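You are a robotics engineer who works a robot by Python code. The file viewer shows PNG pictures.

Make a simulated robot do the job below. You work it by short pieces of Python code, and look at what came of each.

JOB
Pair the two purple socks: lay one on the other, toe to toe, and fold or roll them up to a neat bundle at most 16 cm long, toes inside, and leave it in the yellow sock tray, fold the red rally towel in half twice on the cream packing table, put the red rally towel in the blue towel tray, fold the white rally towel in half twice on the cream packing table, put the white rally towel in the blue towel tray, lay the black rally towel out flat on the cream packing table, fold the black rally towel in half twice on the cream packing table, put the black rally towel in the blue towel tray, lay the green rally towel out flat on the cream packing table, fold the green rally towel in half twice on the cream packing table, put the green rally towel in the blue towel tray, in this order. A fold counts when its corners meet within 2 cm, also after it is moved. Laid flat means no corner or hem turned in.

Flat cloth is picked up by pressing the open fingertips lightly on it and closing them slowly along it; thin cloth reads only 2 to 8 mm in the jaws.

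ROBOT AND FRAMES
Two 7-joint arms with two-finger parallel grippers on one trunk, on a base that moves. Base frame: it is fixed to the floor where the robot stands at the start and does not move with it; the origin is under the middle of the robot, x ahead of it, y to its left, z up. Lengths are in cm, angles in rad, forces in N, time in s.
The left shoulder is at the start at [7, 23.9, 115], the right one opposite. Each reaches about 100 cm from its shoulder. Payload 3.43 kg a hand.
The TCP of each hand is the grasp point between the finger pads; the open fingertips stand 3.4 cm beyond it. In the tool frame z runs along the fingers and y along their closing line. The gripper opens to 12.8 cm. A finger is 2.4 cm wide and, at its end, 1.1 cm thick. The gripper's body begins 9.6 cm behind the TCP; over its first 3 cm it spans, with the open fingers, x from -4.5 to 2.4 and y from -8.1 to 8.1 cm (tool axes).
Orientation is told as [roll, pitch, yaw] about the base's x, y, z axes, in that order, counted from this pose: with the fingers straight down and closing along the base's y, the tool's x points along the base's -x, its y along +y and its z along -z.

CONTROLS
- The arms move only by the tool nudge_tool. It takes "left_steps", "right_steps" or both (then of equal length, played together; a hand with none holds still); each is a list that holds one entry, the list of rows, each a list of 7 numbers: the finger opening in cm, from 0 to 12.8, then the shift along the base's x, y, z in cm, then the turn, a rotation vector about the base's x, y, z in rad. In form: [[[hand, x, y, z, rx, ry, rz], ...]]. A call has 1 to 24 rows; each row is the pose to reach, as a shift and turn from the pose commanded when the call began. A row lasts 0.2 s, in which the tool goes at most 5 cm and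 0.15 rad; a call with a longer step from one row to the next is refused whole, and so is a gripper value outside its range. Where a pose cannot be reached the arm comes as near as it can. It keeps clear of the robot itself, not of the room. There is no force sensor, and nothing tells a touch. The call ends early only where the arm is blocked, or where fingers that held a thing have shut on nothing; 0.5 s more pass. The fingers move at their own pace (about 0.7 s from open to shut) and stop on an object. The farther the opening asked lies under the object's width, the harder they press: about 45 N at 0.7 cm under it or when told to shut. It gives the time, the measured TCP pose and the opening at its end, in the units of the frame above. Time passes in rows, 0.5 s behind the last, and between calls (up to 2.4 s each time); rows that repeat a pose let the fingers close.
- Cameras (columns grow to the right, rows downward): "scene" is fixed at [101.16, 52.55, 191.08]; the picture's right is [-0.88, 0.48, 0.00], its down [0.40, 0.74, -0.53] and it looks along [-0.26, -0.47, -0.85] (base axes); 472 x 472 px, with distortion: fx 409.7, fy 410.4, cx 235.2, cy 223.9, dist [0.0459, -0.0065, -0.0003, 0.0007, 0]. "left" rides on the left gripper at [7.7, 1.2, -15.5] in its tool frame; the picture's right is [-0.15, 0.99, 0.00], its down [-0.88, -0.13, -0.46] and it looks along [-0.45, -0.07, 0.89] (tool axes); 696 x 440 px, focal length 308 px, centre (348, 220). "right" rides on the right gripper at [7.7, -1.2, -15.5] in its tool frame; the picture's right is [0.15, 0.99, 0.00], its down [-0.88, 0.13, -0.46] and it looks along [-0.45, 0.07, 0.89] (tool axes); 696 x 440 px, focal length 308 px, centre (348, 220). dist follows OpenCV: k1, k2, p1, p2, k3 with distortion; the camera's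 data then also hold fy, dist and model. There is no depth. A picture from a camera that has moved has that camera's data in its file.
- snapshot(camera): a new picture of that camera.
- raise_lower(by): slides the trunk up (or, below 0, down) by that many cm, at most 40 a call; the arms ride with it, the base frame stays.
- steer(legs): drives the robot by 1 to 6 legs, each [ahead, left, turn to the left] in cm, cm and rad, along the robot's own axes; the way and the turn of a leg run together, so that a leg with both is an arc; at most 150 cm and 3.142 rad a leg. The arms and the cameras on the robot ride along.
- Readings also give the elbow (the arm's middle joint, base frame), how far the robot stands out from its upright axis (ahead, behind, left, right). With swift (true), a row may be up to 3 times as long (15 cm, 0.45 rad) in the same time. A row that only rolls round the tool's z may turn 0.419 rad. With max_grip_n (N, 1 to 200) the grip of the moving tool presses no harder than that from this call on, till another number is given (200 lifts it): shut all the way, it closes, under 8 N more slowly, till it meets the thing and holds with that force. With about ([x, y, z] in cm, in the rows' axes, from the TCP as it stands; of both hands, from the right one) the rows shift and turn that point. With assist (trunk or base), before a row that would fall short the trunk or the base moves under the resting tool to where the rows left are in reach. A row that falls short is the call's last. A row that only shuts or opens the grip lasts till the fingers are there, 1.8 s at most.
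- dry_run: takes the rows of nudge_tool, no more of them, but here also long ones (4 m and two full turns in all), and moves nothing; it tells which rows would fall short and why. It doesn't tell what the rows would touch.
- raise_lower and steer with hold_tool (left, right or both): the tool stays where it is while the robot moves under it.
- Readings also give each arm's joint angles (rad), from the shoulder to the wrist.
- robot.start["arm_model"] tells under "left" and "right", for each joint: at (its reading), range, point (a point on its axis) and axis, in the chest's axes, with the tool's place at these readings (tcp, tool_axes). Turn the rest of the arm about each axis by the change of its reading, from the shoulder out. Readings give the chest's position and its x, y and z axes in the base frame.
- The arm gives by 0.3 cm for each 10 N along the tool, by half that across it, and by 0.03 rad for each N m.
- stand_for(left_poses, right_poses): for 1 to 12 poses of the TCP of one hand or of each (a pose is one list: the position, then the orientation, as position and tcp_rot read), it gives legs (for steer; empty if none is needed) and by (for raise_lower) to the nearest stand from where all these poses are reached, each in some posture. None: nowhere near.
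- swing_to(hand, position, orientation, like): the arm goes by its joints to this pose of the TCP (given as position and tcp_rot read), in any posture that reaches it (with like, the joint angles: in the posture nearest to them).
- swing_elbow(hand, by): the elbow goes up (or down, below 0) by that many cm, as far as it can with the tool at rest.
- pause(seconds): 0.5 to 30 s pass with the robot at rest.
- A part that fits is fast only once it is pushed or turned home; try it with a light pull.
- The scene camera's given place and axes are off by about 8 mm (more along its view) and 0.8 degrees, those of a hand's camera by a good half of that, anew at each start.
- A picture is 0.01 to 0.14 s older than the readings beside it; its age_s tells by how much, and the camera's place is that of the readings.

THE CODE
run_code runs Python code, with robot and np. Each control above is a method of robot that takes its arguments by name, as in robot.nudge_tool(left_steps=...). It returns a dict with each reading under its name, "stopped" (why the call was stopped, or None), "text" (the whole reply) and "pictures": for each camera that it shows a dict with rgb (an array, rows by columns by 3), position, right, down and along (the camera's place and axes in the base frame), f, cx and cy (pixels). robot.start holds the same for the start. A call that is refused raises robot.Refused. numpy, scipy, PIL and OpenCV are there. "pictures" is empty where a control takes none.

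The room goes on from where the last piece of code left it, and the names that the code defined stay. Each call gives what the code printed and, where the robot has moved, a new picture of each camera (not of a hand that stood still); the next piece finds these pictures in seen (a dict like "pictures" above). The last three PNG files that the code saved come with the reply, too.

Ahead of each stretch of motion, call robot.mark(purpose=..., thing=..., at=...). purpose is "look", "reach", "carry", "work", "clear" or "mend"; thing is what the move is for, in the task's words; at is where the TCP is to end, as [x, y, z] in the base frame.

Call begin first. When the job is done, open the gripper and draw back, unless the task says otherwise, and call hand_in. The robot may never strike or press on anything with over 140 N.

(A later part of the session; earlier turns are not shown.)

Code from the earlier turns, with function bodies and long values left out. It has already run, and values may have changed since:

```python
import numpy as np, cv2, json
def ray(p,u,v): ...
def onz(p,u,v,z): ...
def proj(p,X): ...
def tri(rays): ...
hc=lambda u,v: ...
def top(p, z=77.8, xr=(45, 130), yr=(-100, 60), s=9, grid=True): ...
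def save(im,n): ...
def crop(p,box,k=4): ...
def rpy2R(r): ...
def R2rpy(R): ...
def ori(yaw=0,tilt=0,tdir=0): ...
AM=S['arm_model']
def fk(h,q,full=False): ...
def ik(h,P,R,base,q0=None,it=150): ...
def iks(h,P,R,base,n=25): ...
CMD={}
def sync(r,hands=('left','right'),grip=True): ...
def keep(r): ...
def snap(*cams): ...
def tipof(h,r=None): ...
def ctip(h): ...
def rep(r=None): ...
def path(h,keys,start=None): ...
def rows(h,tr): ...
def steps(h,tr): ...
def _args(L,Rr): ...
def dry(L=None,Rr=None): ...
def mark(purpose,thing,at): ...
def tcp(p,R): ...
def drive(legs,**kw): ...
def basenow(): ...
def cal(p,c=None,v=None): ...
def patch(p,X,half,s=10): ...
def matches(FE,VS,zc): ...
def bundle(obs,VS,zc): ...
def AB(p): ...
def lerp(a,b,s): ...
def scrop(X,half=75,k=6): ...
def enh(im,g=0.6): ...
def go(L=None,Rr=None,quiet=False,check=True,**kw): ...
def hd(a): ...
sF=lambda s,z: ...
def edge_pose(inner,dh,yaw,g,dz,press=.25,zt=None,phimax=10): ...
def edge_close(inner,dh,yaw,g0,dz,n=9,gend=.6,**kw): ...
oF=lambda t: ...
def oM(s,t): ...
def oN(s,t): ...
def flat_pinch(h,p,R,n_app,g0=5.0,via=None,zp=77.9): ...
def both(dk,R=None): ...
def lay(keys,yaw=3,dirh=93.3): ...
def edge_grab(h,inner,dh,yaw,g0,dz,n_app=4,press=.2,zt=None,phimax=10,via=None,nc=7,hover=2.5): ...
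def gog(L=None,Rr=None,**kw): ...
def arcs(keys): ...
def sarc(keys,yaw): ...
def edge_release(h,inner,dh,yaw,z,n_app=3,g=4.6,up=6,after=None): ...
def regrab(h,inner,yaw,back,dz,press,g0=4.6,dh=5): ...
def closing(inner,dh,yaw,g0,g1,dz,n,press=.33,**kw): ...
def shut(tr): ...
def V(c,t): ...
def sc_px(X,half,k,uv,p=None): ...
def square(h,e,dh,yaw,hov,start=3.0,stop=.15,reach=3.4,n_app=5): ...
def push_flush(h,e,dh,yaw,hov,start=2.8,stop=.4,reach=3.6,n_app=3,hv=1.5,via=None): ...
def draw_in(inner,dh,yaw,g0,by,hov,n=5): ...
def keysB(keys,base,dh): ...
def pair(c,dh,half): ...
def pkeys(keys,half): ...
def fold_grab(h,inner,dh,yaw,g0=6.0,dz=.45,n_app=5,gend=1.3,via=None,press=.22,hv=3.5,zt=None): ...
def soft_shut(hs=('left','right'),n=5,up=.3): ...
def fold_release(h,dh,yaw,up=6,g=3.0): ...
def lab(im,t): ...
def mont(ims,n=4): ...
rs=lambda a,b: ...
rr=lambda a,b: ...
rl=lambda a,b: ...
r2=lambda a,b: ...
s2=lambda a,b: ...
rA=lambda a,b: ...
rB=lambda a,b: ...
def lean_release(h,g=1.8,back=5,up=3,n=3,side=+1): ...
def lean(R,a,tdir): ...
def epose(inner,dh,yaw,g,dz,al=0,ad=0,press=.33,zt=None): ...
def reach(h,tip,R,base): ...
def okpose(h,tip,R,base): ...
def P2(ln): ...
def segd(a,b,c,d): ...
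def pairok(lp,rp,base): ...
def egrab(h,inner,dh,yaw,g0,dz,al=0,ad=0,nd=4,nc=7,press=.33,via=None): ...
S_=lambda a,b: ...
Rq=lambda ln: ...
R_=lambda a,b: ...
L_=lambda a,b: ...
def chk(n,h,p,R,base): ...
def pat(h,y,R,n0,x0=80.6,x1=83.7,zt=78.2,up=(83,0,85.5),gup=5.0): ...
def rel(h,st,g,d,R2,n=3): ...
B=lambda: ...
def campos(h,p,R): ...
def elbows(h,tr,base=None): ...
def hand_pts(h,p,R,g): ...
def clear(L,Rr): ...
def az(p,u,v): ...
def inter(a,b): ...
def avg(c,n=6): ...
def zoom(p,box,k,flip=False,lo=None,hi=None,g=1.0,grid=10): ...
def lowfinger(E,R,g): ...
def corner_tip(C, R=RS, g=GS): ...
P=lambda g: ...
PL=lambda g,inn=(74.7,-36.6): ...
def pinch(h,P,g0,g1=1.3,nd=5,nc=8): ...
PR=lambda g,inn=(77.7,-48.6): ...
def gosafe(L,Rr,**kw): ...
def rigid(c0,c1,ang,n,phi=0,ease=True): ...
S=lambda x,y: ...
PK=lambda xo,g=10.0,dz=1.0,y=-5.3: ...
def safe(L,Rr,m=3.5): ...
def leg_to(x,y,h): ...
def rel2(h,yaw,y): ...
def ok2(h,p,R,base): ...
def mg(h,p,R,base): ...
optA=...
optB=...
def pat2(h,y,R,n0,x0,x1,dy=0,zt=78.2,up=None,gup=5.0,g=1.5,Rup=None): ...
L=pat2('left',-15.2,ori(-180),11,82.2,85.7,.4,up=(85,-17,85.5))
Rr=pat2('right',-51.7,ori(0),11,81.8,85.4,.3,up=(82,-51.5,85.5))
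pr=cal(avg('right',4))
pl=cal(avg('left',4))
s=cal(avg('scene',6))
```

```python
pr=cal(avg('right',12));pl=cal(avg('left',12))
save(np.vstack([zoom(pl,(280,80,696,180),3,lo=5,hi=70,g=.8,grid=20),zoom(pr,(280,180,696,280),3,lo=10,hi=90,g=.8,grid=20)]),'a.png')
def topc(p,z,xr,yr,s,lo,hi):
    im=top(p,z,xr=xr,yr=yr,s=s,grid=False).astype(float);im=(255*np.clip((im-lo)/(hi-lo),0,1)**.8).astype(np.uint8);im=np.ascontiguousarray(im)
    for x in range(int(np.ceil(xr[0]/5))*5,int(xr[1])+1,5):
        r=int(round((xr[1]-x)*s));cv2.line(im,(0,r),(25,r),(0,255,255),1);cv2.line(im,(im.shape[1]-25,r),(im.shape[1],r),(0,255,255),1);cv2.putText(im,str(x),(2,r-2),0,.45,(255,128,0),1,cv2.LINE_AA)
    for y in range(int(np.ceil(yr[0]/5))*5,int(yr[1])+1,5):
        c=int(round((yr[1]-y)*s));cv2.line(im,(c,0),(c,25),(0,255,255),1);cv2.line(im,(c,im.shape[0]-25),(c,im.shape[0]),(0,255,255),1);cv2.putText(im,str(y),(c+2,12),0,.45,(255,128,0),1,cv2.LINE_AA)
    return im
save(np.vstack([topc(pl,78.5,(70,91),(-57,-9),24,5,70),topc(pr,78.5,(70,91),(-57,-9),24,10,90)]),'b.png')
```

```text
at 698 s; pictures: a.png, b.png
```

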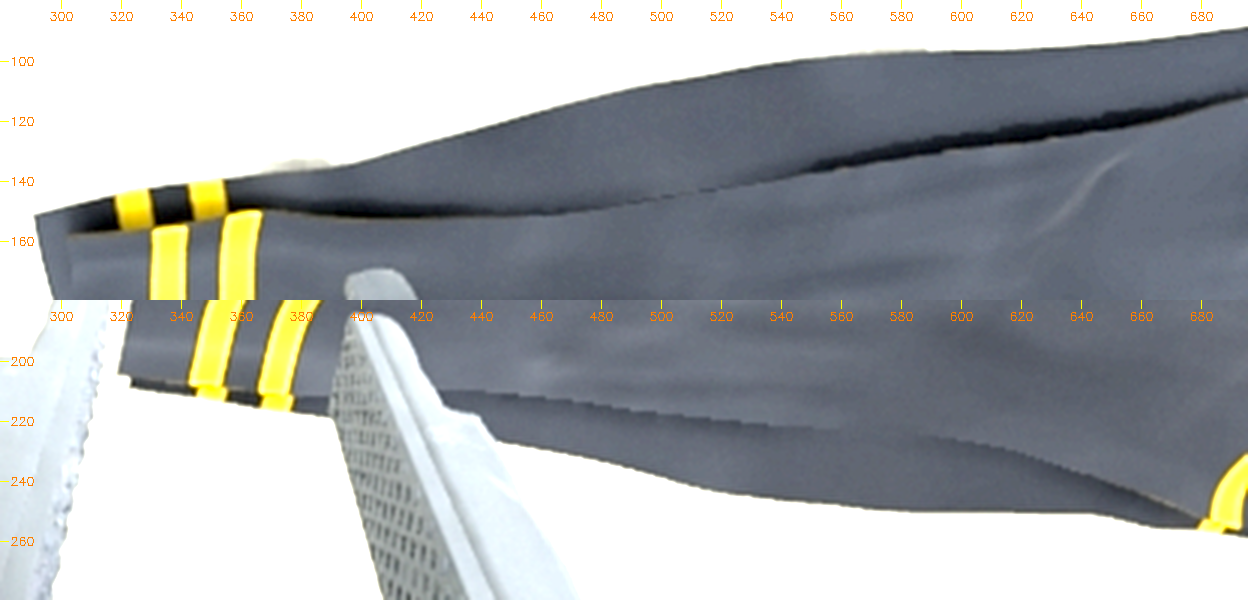

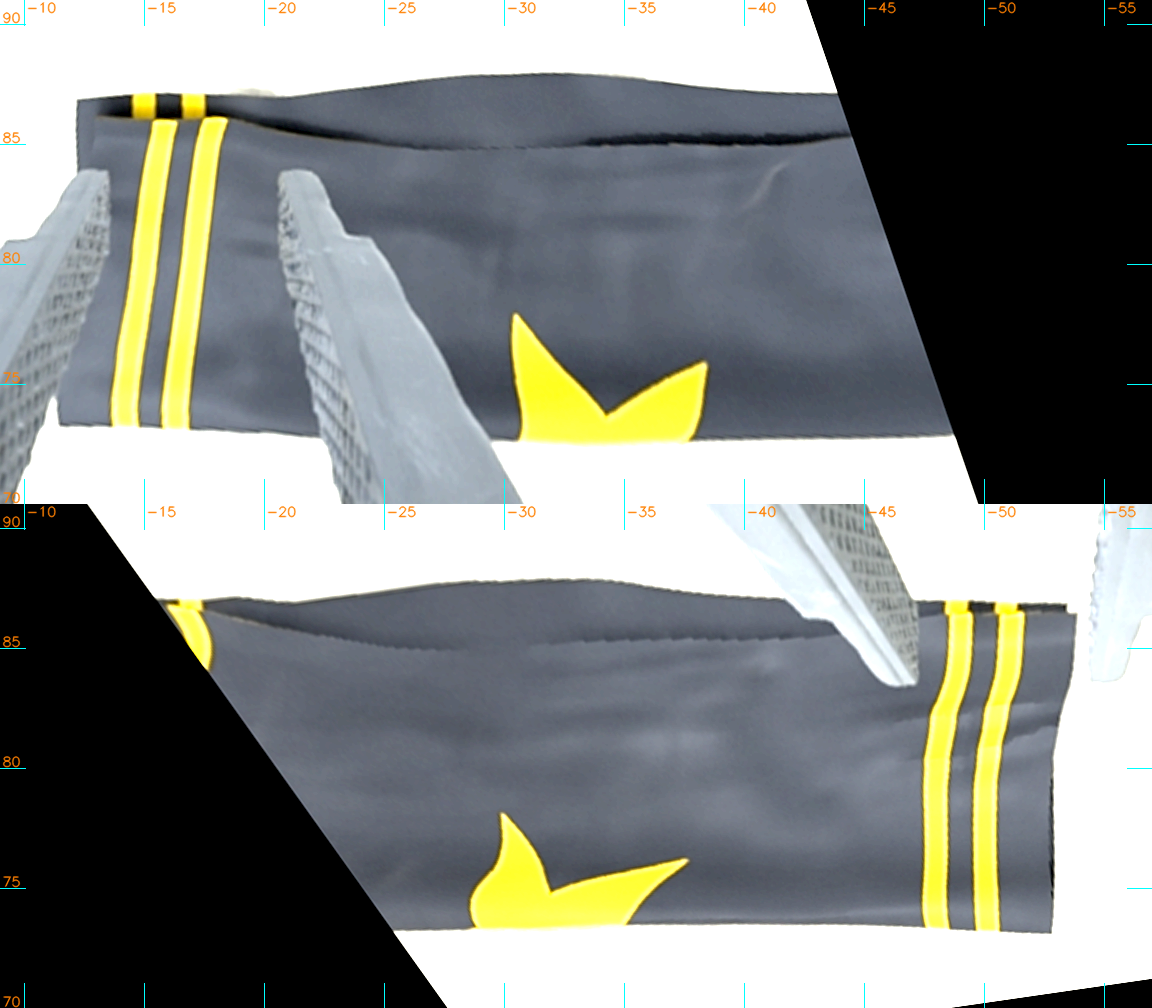

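```python
mark('reach','black rally towel',(84.7,-50,81.3))
AL=9;G0=5.4
IL,IR=(84.2,-49.7),(75.4,-49.15)
pl_,Rl_,_=epose(IL,90,-180,G0,.19,AL,180);pr_,Rr_,_=epose(IR,90,0,G0,.19,AL,0)
L=egrab('left',IL,90,-180,G0,.19,AL,180,via=[(12,pl_+[0,0,3.5],Rl_,G0)])
Rr=egrab('right',IR,90,0,G0,.19,AL,0,via=[(6,pr_+[0,0,5],Rr_,G0),(6,pr_+[0,0,3.5],Rr_,G0)])
print(elbows('right',Rr)[::5]);safe(L,Rr,2.5);go(L,Rr,max_grip_n=20)
pr=cal(avg('right',3));pl=cal(avg('left',3))
save(np.hstack([zoom(pl,(270,120,440,250),4,g=.6),zoom(pr,(270,120,440,250),4,g=.6)]),'a.png')
```

```text
[(-81, 120, 0.0), (-84, 119, 0.0), (-84, 118, 0.0), (-84, 116, 0.0), (-83, 115, 0.0)]
clear 1.6 [(np.float64(5.04), 0.032), (np.float64(1.8), 0.032)]
Traceback (most recent call last):
  File "code250", line 7, in <module>
    print(elbows('right',Rr)[::5]);safe(L,Rr,2.5);go(L,Rr,max_grip_n=20)
                                   ~~~~^^^^^^^^^^
  File "code205", line 3, in safe
    c=min(clear(L,Rr));print('clear',c,[steps(h,t) for h,t in (('left',L),('right',Rr)) if t]);assert c>=m
                                                                                                      ^^^^
AssertionError
at 698 s; pictures: none, as the robot has not moved
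```

```python
AL=10
IL,IR=(84.3,-49.7),(75.3,-49.15)
pl_,Rl_,_=epose(IL,90,-180,G0,.19,AL,180);pr_,Rr_,_=epose(IR,90,0,G0,.19,AL,0)
L=egrab('left',IL,90,-180,G0,.19,AL,180,via=[(13,pl_+[0,0,3.5],Rl_,G0)])
Rr=egrab('right',IR,90,0,G0,.19,AL,0,via=[(6,pr_+[-.5,0,5],Rr_,G0),(7,pr_+[0,0,3.5],Rr_,G0)])
print(clear(L,Rr));safe(L,Rr,2.0);go(L,Rr,max_grip_n=20)
pr=cal(avg('right',3));pl=cal(avg('left',3))
save(np.hstack([zoom(pl,(270,120,440,250),4,g=.6),zoom(pr,(270,120,440,250),4,g=.6)]),'a.png')
```

```text
[14.1, 9.5, 5.4, 2.7, 4.0, 4.4, 4.3, 4.6, 4.4, 4.7, 4.4, 4.4, 4.6, 4.6, 4.6, 4.6, 4.6, 4.6, 4.6, 4.6, 4.5, 4.5, 4.4, 4.3, 4.3, 4.3]
clear 2.7 [(np.float64(4.7), 0.032), (np.float64(1.95), 0.032)]
t 706.5 stopped None base [21.46, -34.99, 0.006] chest z 114.8
  left tip [ 84.42 -50.13  78.39] err [ 0.11 -0.12  0.13] [-0.003 -0.002 -0.003] grip 0.39 q [ 1.48 -0.3  -1.76  0.71  1.72 -1.58 -2.15] elb [68.1, -26.6, 110.6]
  right tip [ 75.31 -49.5   78.34] err [ 0.01 -0.04  0.08] [-0.001 -0.    -0.004] grip 0.45 q [ 1.6   0.7  -1.91  2.14  1.24 -1.17  1.52] elb [63.5, -83.9, 114.9]
at 707 s; pictures: scene, right, left, a.png
```

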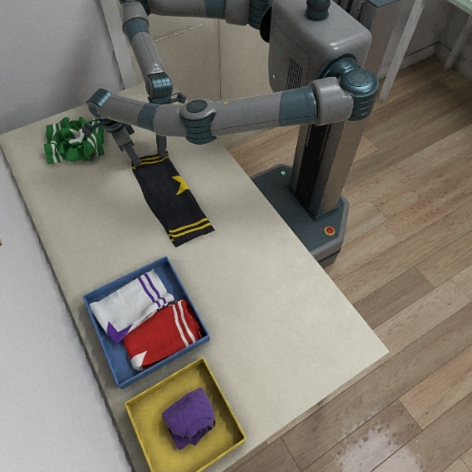

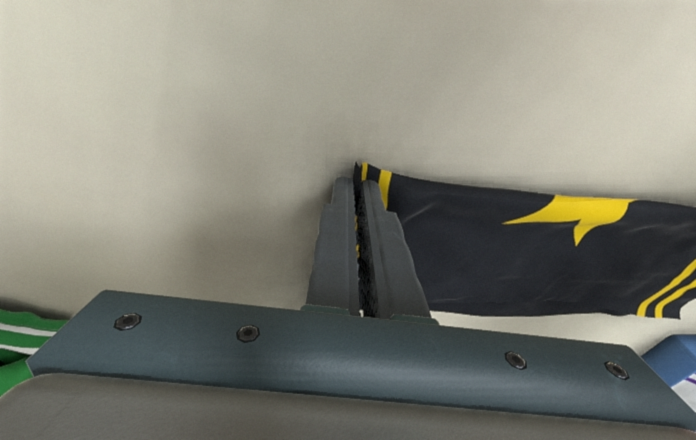

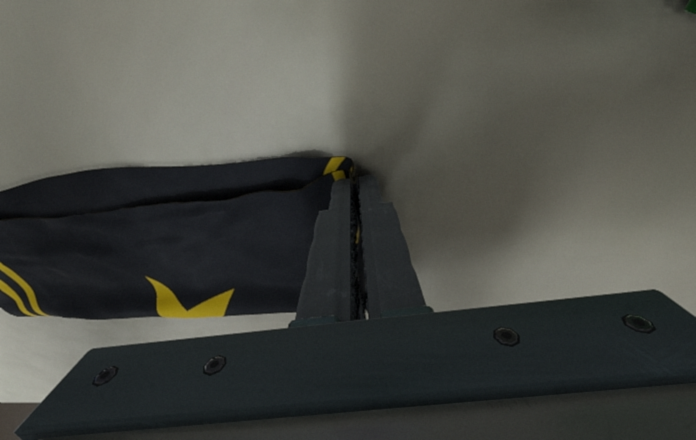

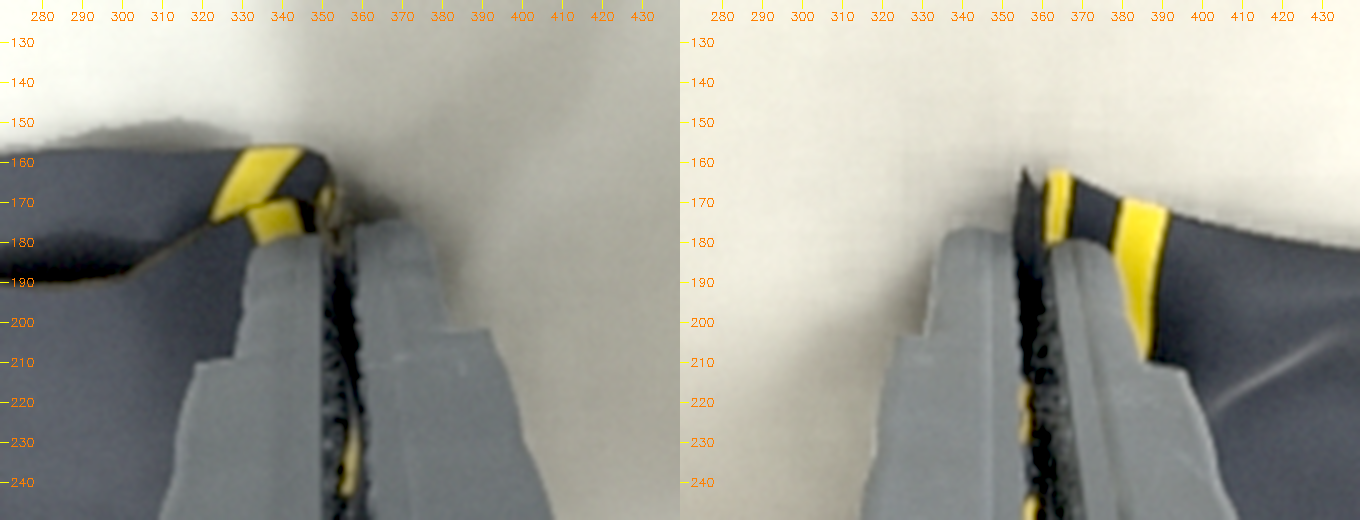

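```python
for base in [(21.5,-21,0,114.8),(21.5,-19,0,114.8),(21.5,-17,0,114.8),(24,-19,0,114.8)]:
    print(base,[round(mg(h,p,R,base)[0],2) for h,p,R in [('left',(84.3,-15.8,80),lean(ori(-180,27,-90),13,180)),('right',(75.3,-15.2,81),lean(ori(0,27,-90),10,0)),('right',(75.3,-15.2,81),lean(ori(0,22,-90),10,0)),('right',(75,-13,86),lean(ori(0,21,-90),10,0))]])
```

```text
(21.5, -21, 0, 114.8) [np.float64(0.72), np.float64(0.23), np.float64(0.29), np.float64(0.26)]
(21.5, -19, 0, 114.8) [np.float64(0.75), np.float64(0.27), np.float64(0.33), np.float64(0.31)]
(21.5, -17, 0, 114.8) [np.float64(0.77), np.float64(0.32), np.float64(0.38), np.float64(0.35)]
(24, -19, 0, 114.8) [np.float64(0.81), np.float64(0.27), np.float64(0.33), np.float64(0.3)]
at 707 s; pictures: none, as the robot has not moved
```

```python
mark('work','black rally towel',(85,-40,93))
K=[(4,-45.5,84,0,11),(4,-40,89.8,4,12)]
L=path('left',[(n,(84.35,y,z),lean(ori(-180,ln,-90),a,180),None) for n,y,z,ln,a in K])
Rr=path('right',[(n,(75.4,y+.6,z+.2),lean(ori(0,ln,-90),10,0),None) for n,y,z,ln,a in K])
safe(L,Rr,2);print(gosafe(L,Rr,max_grip_n=20,quiet=True))
mark('work','black rally towel',(85,-26,93))
drive([leg_to(21.5,-21,0.006)])
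mark('work','black rally towel',(85,-17,85.5))
K=[(4,-22.6,86,17,13),(4,-18.6,82.3,25,13)]
L=path('left',[(n,(84.3,y,z),lean(ori(-180,ln,-90),a,180),None) for n,y,z,ln,a in K])
Rr=path('right',[(n,(75.35,y+.8,z+.3),lean(ori(0,ln,-90),10,0),None) for n,y,z,ln,a in K])
safe(L,Rr,2);print(gosafe(L,Rr,max_grip_n=20))
pr=cal(avg('right',6));pl=cal(avg('left',6))
save(np.hstack([topc(pl,78.4,(69,91),(-36,-8),30,5,90),topc(pr,78.4,(69,91),(-36,-8),30,10,110)]),'a.png')
save(np.hstack([zoom(pl,(250,110,450,260),4,g=.6),zoom(pr,(270,110,470,260),4,g=.6)]),'b.png')
```

```text
clear 4.5 [(np.float64(2.11), 0.028), (np.float64(2.09), 0.028)]
None
t 711.5 stopped None base [21.31, -20.99, 0.008] chest z 114.72
  left tip [ 84.39 -25.9   89.77] err [0. 0. 0.] [0. 0. 0.] grip 0.36 q [ 1.64  0.1  -1.64  1.2   1.87 -1.57 -2.05] elb [71.1, 4.41, 117.4]
  right tip [ 75.38 -25.22  89.99] err [0. 0. 0.] [0. 0. 0.] grip 0.48 q [ 1.82  0.35 -1.81  2.02  1.54 -1.42  1.67] elb [68.9, -56.2, 124.2]
clear 3.6 [(np.float64(1.52), 0.058), (np.float64(1.52), 0.056)]
t 714.5 stopped None base [21.31, -20.99, 0.008] chest z 114.75
  left tip [ 84.36 -18.57  82.36] err [0.05 0.03 0.06] [-0.002 -0.004  0.002] grip 0.36 q [ 1.42  0.44 -1.54  1.43  1.87 -1.28 -2.19] elb [67.8, 18.8, 108.7]
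  right tip [ 75.32 -17.81  82.59] err [-0.04  0.   -0.02] [-0.006 -0.003  0.002] grip 0.45 q [ 1.72 -0.09 -1.96  1.64  1.58 -1.63  1.74] elb [70.6, -37.7, 119.7]
None
at 715 s; pictures: scene, right, left, a.png, b.png
```

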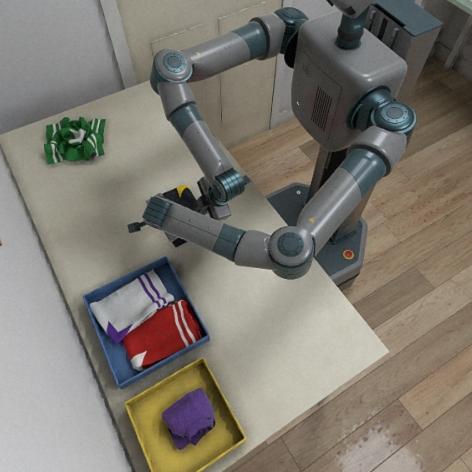

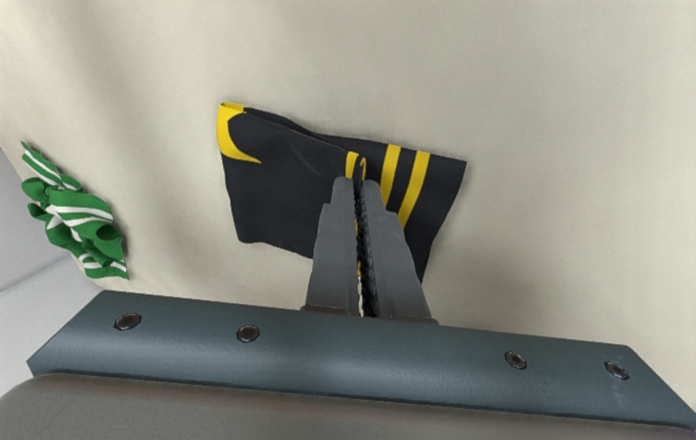

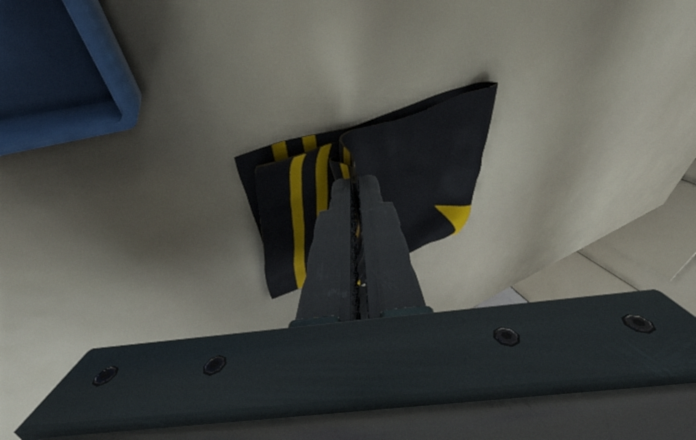

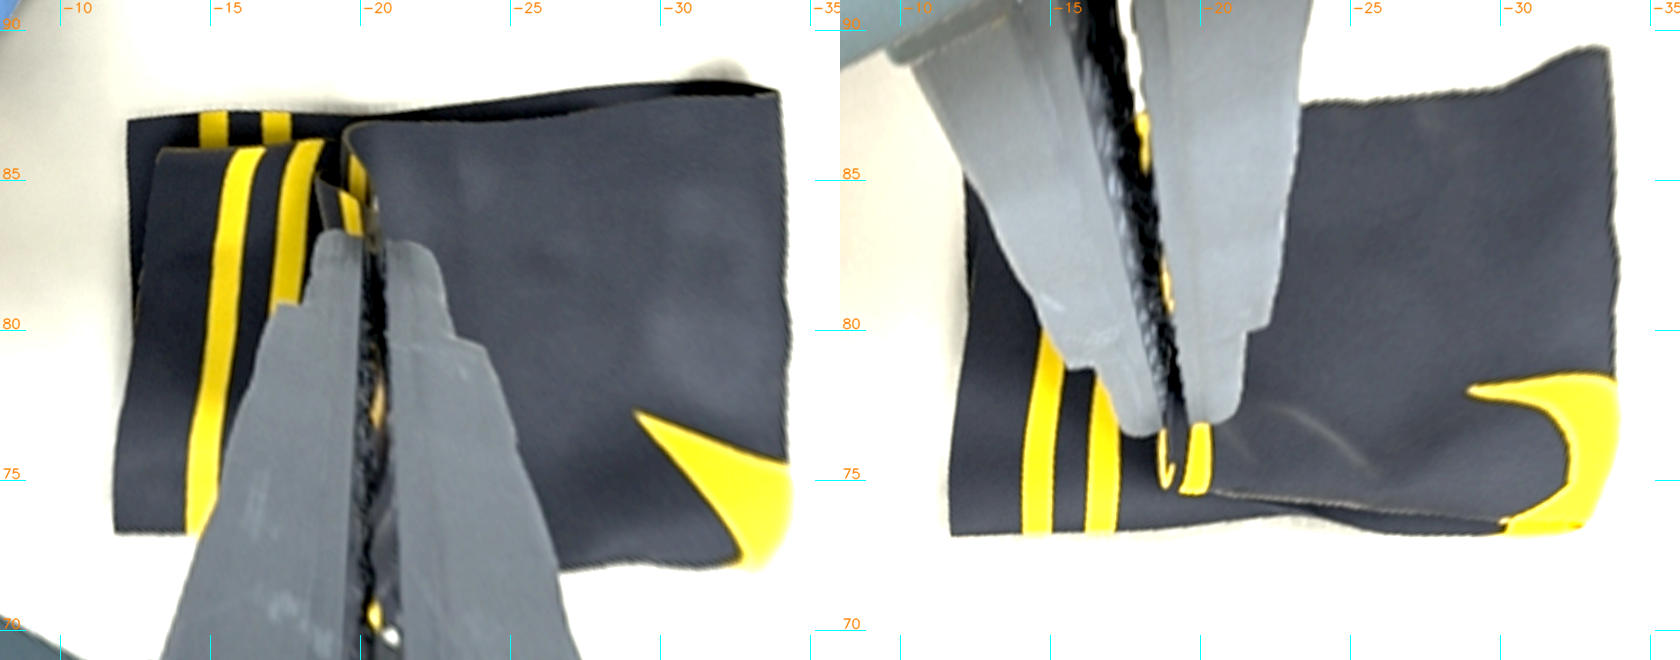

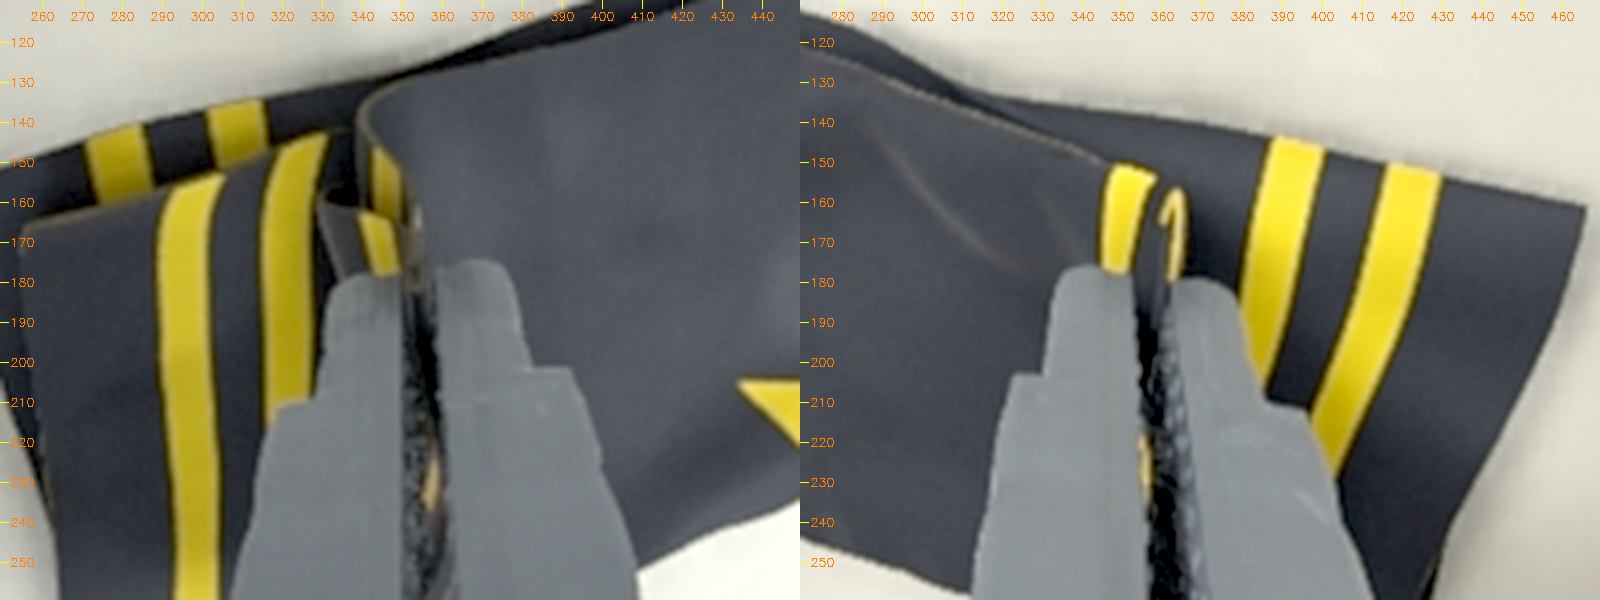

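```python
mark('work','black rally towel',(85,-15,83))
L=path('left',[(4,(84.4,-16.4,80.0),lean(ori(-180,27,-90),13,180),None)])
Rr=path('right',[(4,(75.35,-15.3,80.9),lean(ori(0,27,-90),10,0),None)])
safe(L,Rr,2);print(gosafe(L,Rr,max_grip_n=20,quiet=True))
mark('clear','black rally towel',(85,-15,91))
st=lambda h:(ctip(h),CMD[h][1],CMD[h][2])
L=rel('left',st('left'),2.8,np.array([.7,1.7,5.0]),lean(ori(-180,21,-90),13,180))
Rr=rel('right',st('right'),3.0,np.array([-.6,1.7,5.0]),lean(ori(0,21,-90),10,0))
L+=path('left',[(3,(85.2,-17,87),lean(ori(-180,8,-90),12,180),5)],start=L[-1])
Rr+=path('right',[(3,(74.7,-16.5,87.5),lean(ori(0,8,-90),10,0),5)],start=Rr[-1])
safe(L,Rr,2);print(gosafe(L,Rr,max_grip_n=20))
pr=cal(avg('right',6));pl=cal(avg('left',6))
save(np.hstack([topc(pl,78.7,(69,91),(-36,-8),30,5,90),topc(pr,78.7,(69,91),(-36,-8),30,10,110)]),'a.png')
u,v=proj(pl,(85,-14,79)).astype(int);u2,v2=proj(pr,(76,-14,79)).astype(int)
save(np.hstack([zoom(pl,(u-50,v-50,u+70,v+70),7,g=.6,lo=3,hi=100),zoom(pr,(u2-70,v2-50,u2+50,v2+70),7,g=.6,lo=5,hi=120)]),'b.png')
```

```text
clear 3.6 [(np.float64(0.82), 0.009), (np.float64(0.79), 0.009)]
None
clear 3.7 [(np.float64(1.94), 0.076), (np.float64(1.93), 0.076)]
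t 718.5 stopped None base [21.31, -21.0, 0.008] chest z 114.68
  left tip [ 85.23 -16.97  87.02] err [0.04 0.04 0.02] [-0.     0.004  0.002] grip 4.98 q [ 1.58  0.32 -1.62  1.34  1.84 -1.52 -2.12] elb [69.9, 13.7, 114.9]
  right tip [ 74.74 -16.58  87.54] err [ 0.03 -0.07  0.03] [-0.    -0.001 -0.004] grip 4.95 q [ 1.77  0.1  -1.81  1.84  1.55 -1.48  1.75] elb [70.8, -45.6, 122.4]
None
at 718 s; pictures: scene, right, left, a.png, b.png
```

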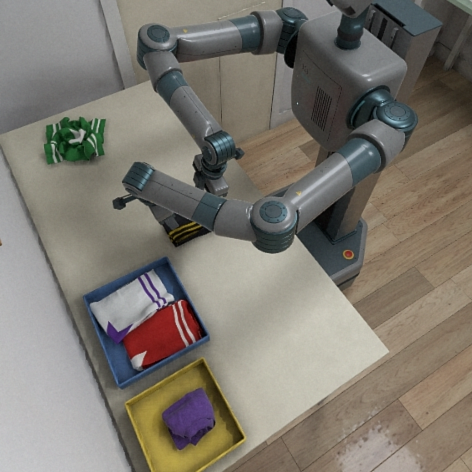

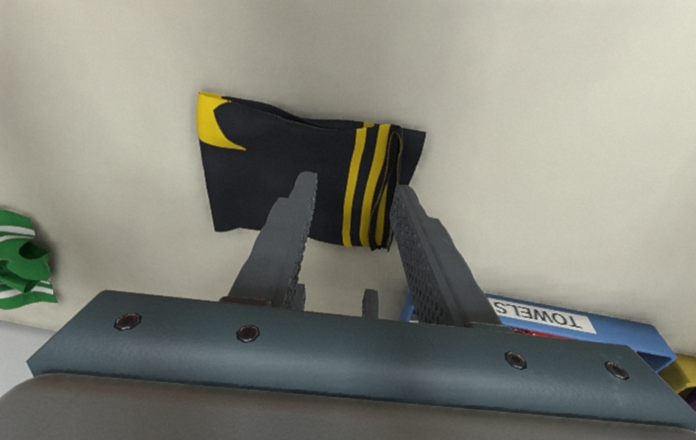

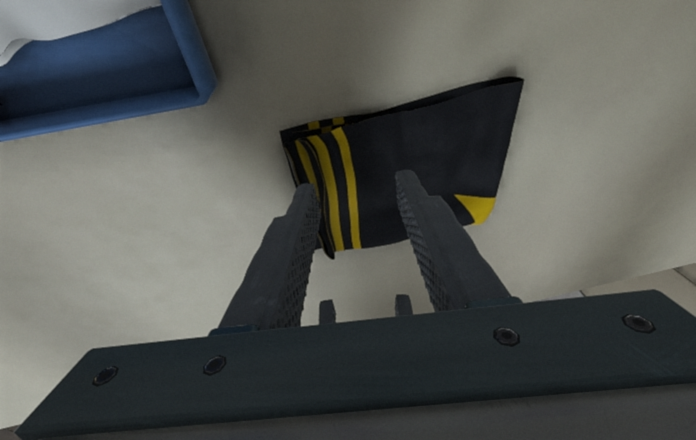

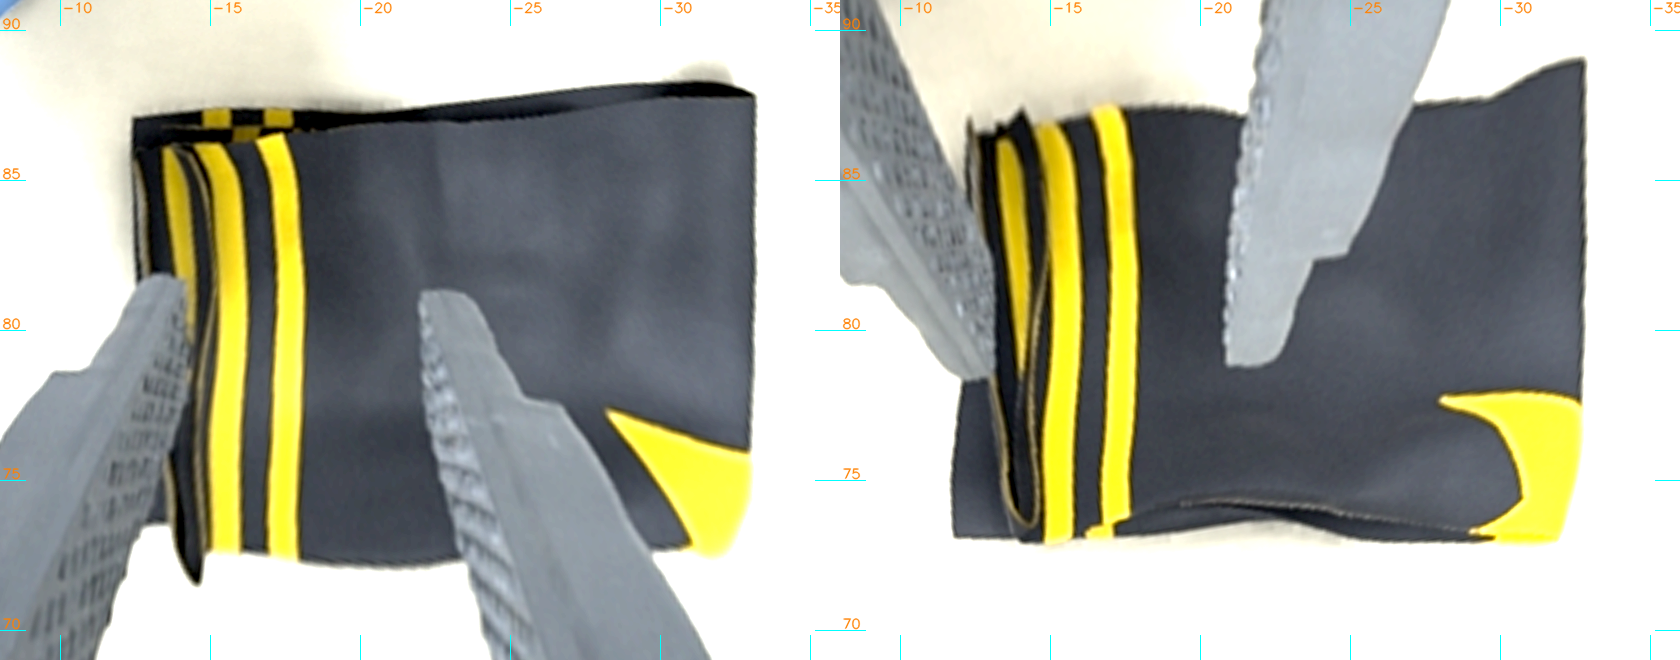

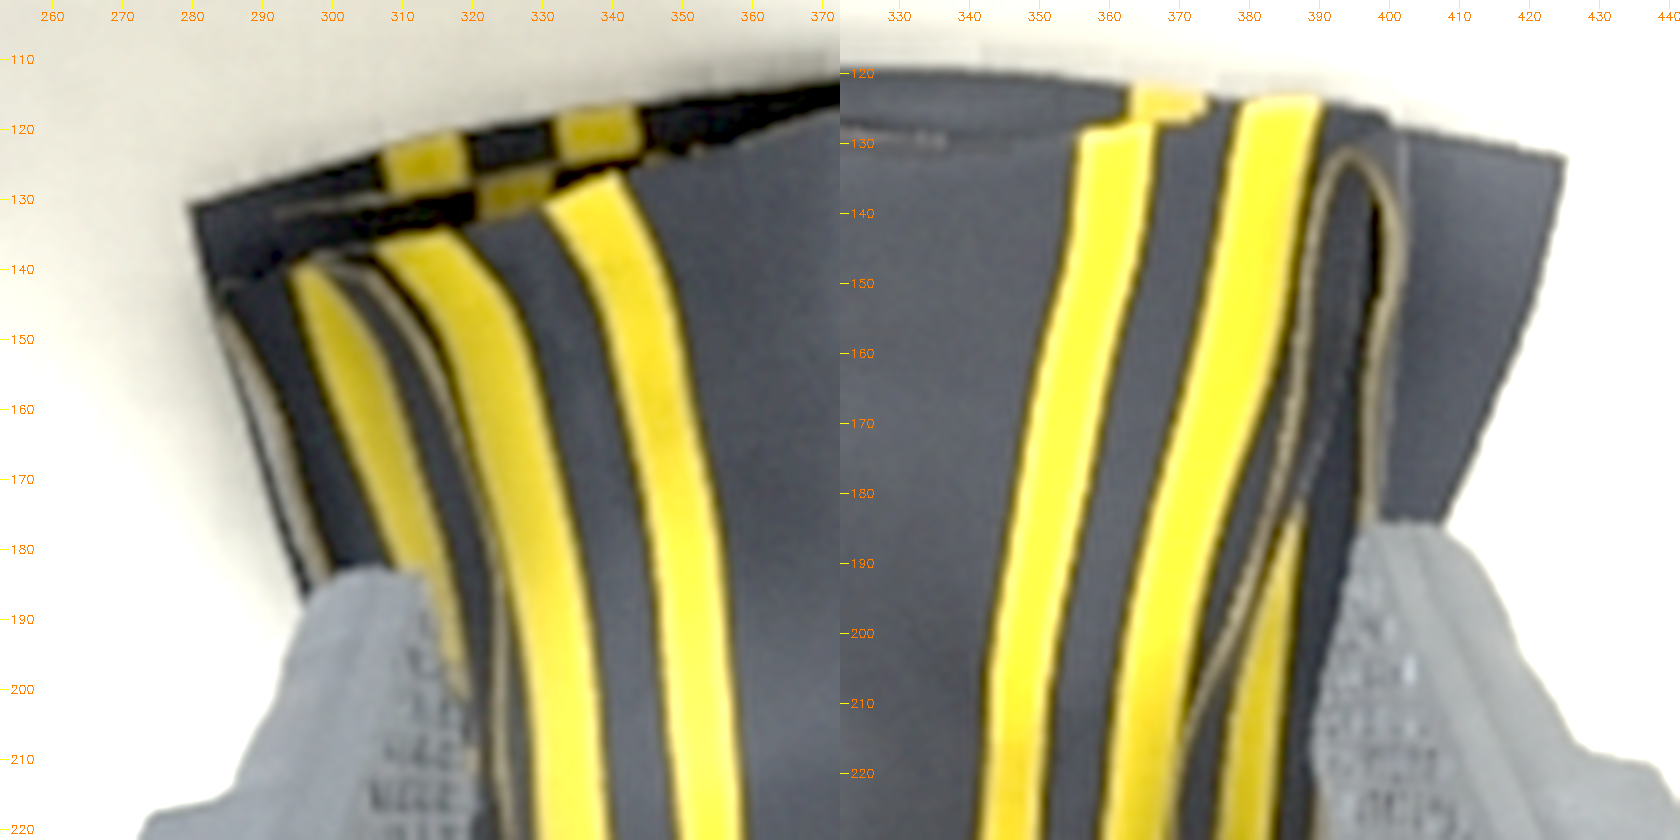

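```python
pr=cal(avg('right',14));pl=cal(avg('left',14))
save(zoom(pr,(330,200,410,265),13,g=.7,lo=5,hi=120),'a.png')
save(zoom(pl,(295,205,375,270),13,g=.7,lo=3,hi=90),'b.png')
save(zoom(pl,(270,108,350,173),13,g=.7,lo=3,hi=90),'c.png')
print(pl['position'],pr['position'])
```

```text
[ 96.51425724 -15.03735851 103.50499025] [ 64.06375081 -15.23450536 104.82663668]
at 718 s; pictures: a.png, b.png, c.png
```

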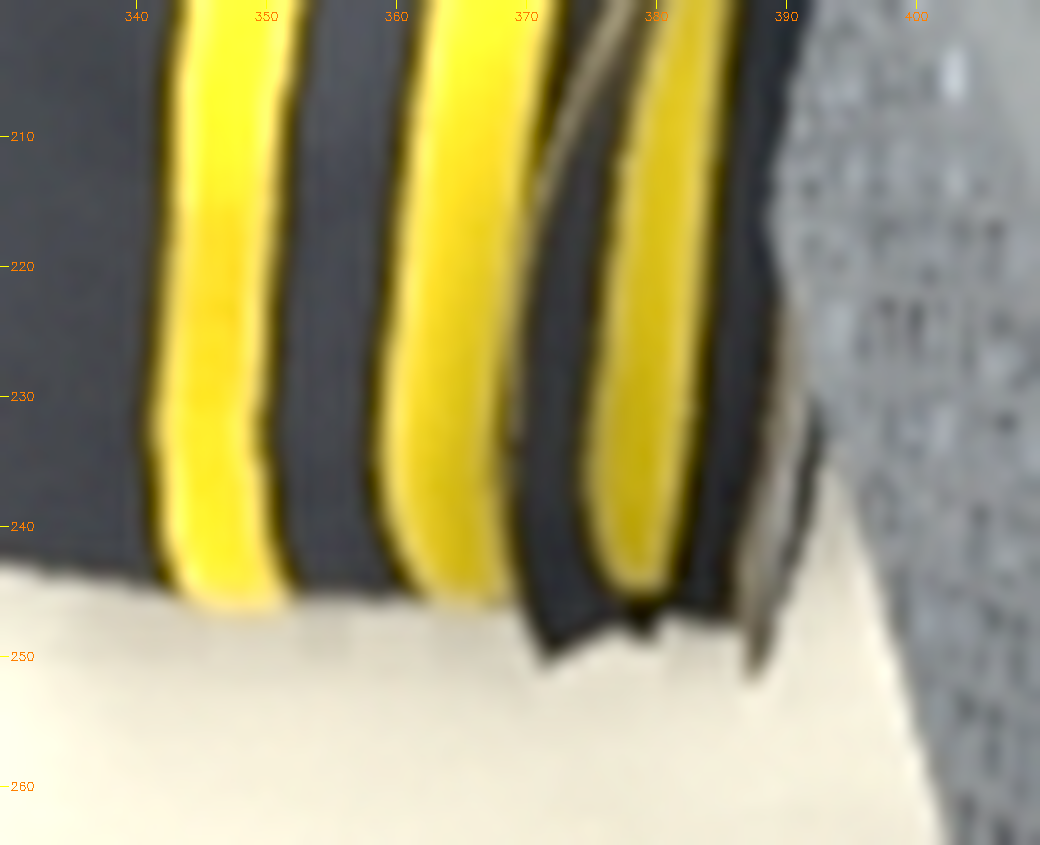

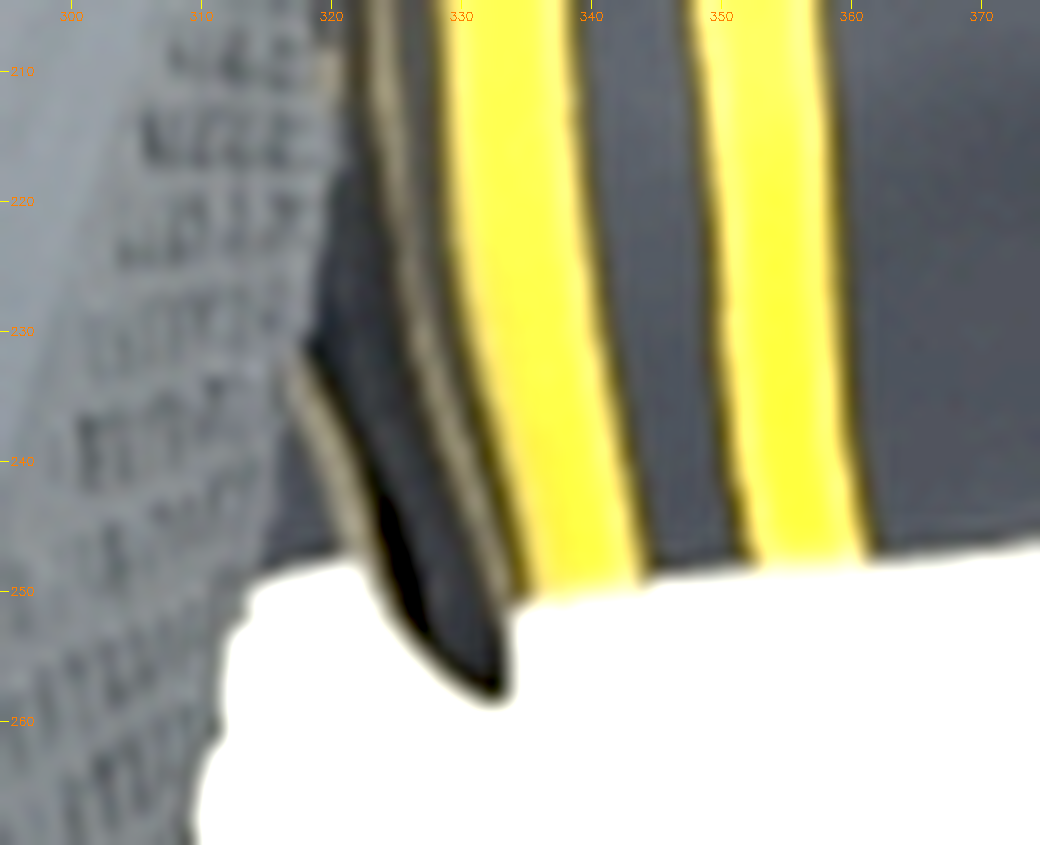

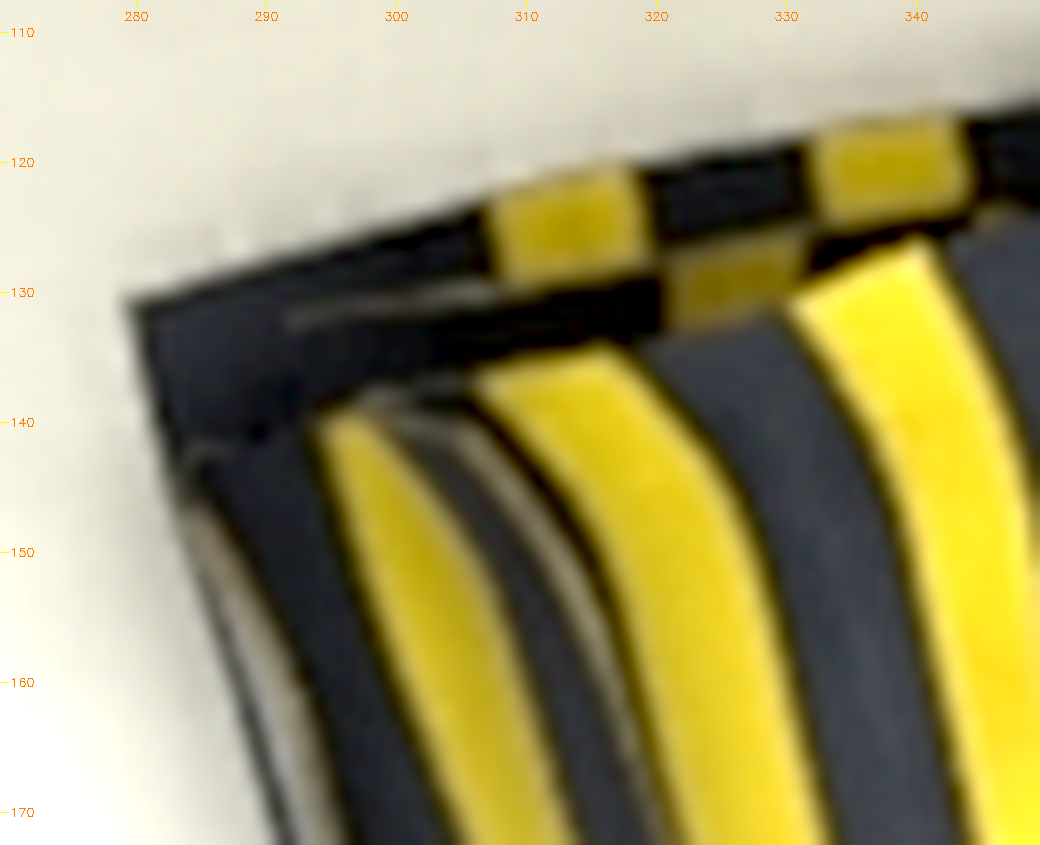

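```python
T=lambda a,b:(lambda r:(r[0].round(2),r[1][0]))(tri([ray(pl,*a),ray(pr,*b)]))
print('C1 tip',T((306,140),(371.5,251)))
print('C3 tip',T((284,146),(387.3,252)))
print('C1 s1',T((305.5,136.5),(369.5,246)),T((316.5,134),(361.5,245.5)))
print('C1 s2',T((330,131),(352,246)),T((340,126),(343,245.5)))
print('C3 s1',T((293.5,140),(380.5,245)))
print('C4 tip',T((291.5,132.3),(379.5,249)))
print('C2',onz(pl,279.3,130.7,78.2),onz(pl,306.5,122.5,78.2),onz(pl,331.5,117.7,78.2))
print('tube lip',T((333,258),(394,131)))
print('tube s2',T((352,248.3),(373.5,123)),T((335,250.7),(390,123.5)),T((344.5,249.3),(379,124)))
print('lower tube',onz(pr,425,132,78.6))
```

```text
C1 tip (array([ 86.41, -14.25,  79.86]), 0.16)
C3 tip (array([ 86.19, -12.5 ,  79.76]), 0.08)
C1 s1 (array([ 86.4 , -14.4 ,  79.13]), 0.01) (array([ 86.49, -15.3 ,  79.21]), 0.03)
C1 s2 (array([ 86.63, -16.36,  79.44]), 0.08) (array([ 86.87, -17.29,  79.37]), 0.02)
C3 s1 (array([ 86.18, -13.3 ,  78.87]), 0.07)
C4 tip (array([ 86.83, -13.29,  78.81]), 0.06)
C2 [ 86.90459837 -12.36111994  78.2       ] [ 87.19086734 -14.70117379  78.2       ] [ 87.2281489  -16.81174021  78.2       ]
tube lip (array([ 72.96, -14.52,  80.07]), 0.1)
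tube s2 (array([ 72.93, -16.53,  79.14]), 0.33) (array([ 72.82, -14.91,  78.88]), 0.07) (array([ 72.95, -15.88,  79.09]), 0.15)
lower tube [ 73.11985449 -11.78546825  78.6       ]
at 718 s; pictures: none, as the robot has not moved
```

```python
mark('mend','black rally towel',(84.6,-15,82.3))
PLm=lambda g:epose((84.1,-15.45),-90,-180,g,.38,10,180,press=-.62)
PRm=lambda g:epose((75.1,-15.25),-90,0,g,.3,10,0,press=-.85)
def fin(tr,n=2):
    p,R,_=tr[-1];return tr+[(p+[0,0,.02],R,0.0),(p+[0,0,.3],R,0.0)]
L=fin(pinch('left',PLm,4.0,.7,nd=7,nc=6));Rr=fin(pinch('right',PRm,4.0,.7,nd=7,nc=6))
safe(L,Rr,2);print(gosafe(L,Rr,max_grip_n=15))
pr=cal(avg('right',6));pl=cal(avg('left',6))
save(np.hstack([zoom(pl,(290,120,420,230),6,g=.6,lo=3,hi=100),zoom(pr,(290,120,420,230),6,g=.6,lo=5,hi=120)]),'b.png')
```

```text
clear 4.1 [(np.float64(1.25), 0.03), (np.float64(1.26), 0.038)]
t 722.9 stopped None base [21.31, -20.99, 0.008] chest z 114.76
  left tip [ 84.06 -15.08  79.28] err [-0.04  0.03 -0.03] [-0.001  0.     0.001] grip 0.0 q [ 1.47  0.39 -1.65  1.44  1.73 -1.38 -2.12] elb [68.7, 16.8, 110.4]
  right tip [ 75.11 -14.92  79.53] err [ 0.03 -0.01 -0.  ] [-0.003  0.006  0.002] grip 0.27 q [ 1.65  0.03 -1.9   1.75  1.44 -1.43  1.76] elb [71.4, -42.49, 117.0]
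None
at 723 s; pictures: scene, right, left, b.png
```

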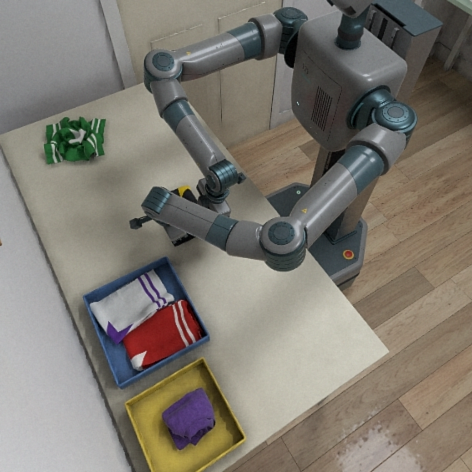

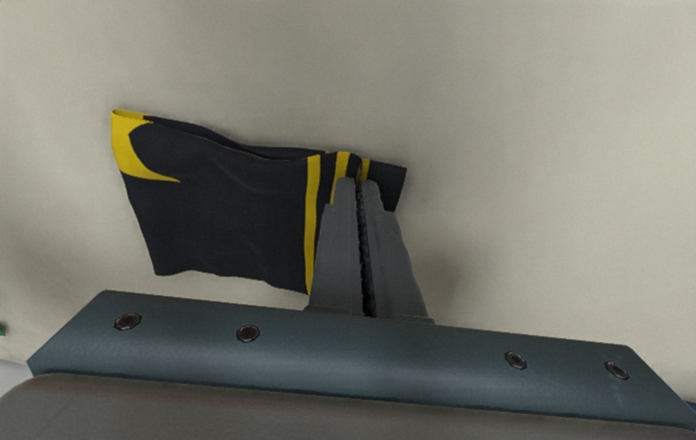

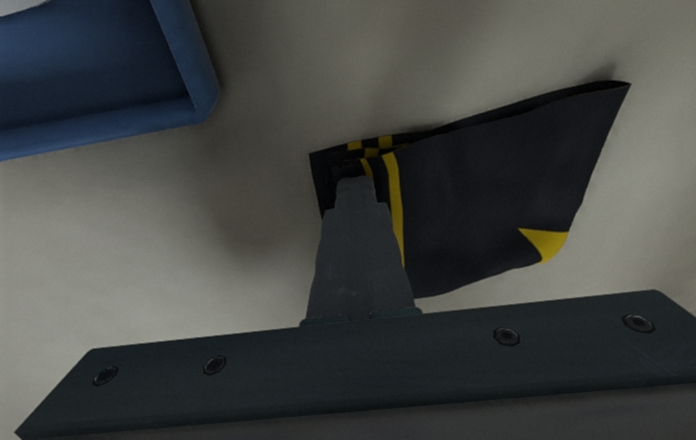

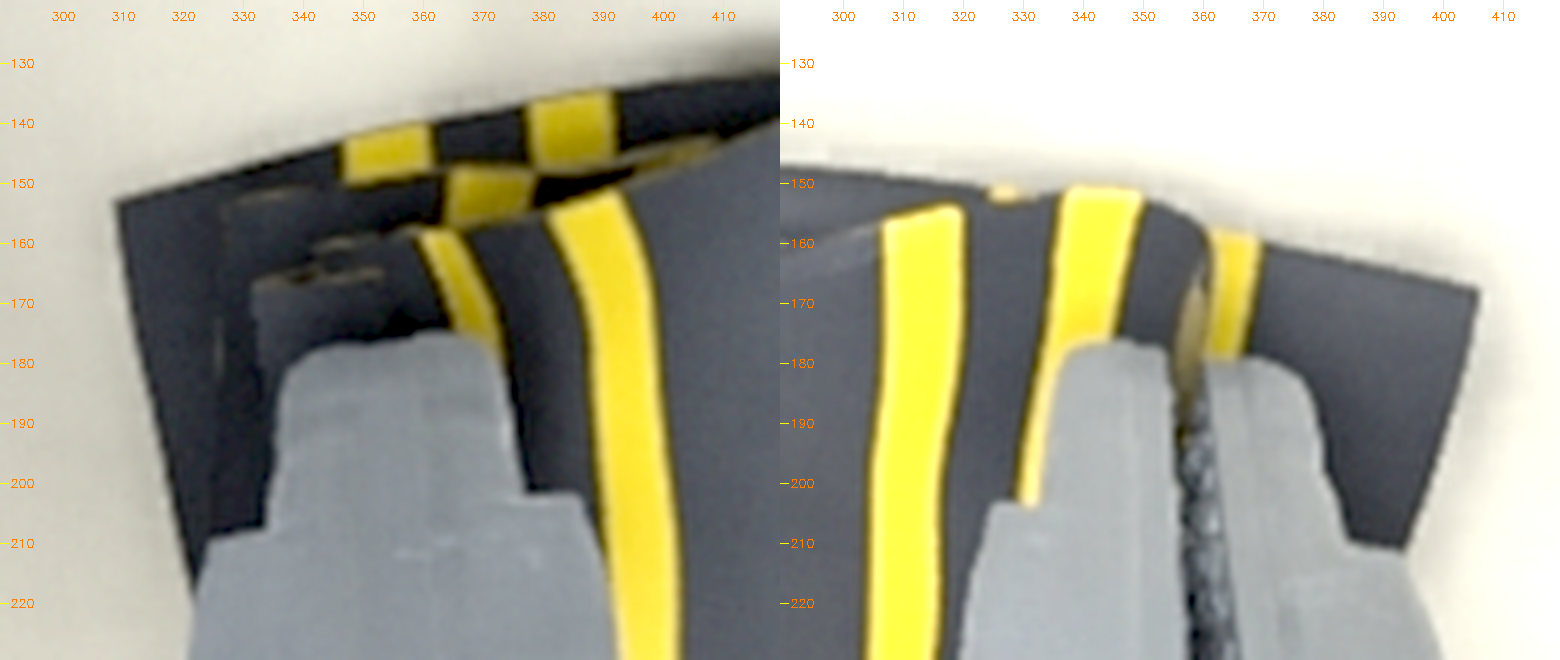

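```python
mark('mend','black rally towel',(85.3,-17,86))
pL=ctip('left');pR=ctip('right')
L=path('left',[(3,pL+[0,.3,1.8],None,0.0),(4,(84.8,-17.6,83.0),lean(ori(-180),9,180),0.0),(4,None,None,None)])
Rr=path('right',[(2,pR+[0,.55,-.05],None,1.4),(4,pR+[0,2.2,-.3],lean(ori(0),10,0),1.4),(5,(74.6,-14.5,85),None,5.0)])
safe(L,Rr,2);print(gosafe(L,Rr,max_grip_n=15))
pr=cal(avg('right',10));pl=cal(avg('left',10))
u,v=proj(pl,(86,-14.5,79)).astype(int);u2,v2=proj(pr,(85,-14,79)).astype(int)
save(np.hstack([zoom(pl,(u-45,v-35,u+45,v+45),9,g=.7,lo=3,hi=90),zoom(pr,(u2-45,v2-55,u2+45,v2+25),9,g=.7,lo=5,hi=120)]),'b.png')
save(np.hstack([topc(pl,78.7,(69,91),(-36,-8),30,5,90),topc(pr,78.7,(69,91),(-36,-8),30,10,110)]),'a.png')
```

```text
clear 4.1 [(np.float64(1.3), 0.044), (np.float64(1.91), 0.041)]
t 725.5 stopped None base [21.31, -20.99, 0.008] chest z 114.78
  left tip [ 84.85 -17.61  83.08] err [0.04 0.01 0.08] [-0.007 -0.002  0.003] grip 0.0 q [ 1.57  0.25 -1.7   1.36  1.73 -1.51 -2.05] elb [70.5, 10.9, 114.3]
  right tip [ 74.61 -14.63  84.96] err [ 0.   -0.12 -0.04] [-0.002 -0.001 -0.   ] grip 4.98 q [ 1.7   0.14 -1.8   1.88  1.45 -1.36  1.76] elb [71.1, -47.4, 119.7]
None
at 725 s; pictures: scene, right, left, b.png, a.png
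```

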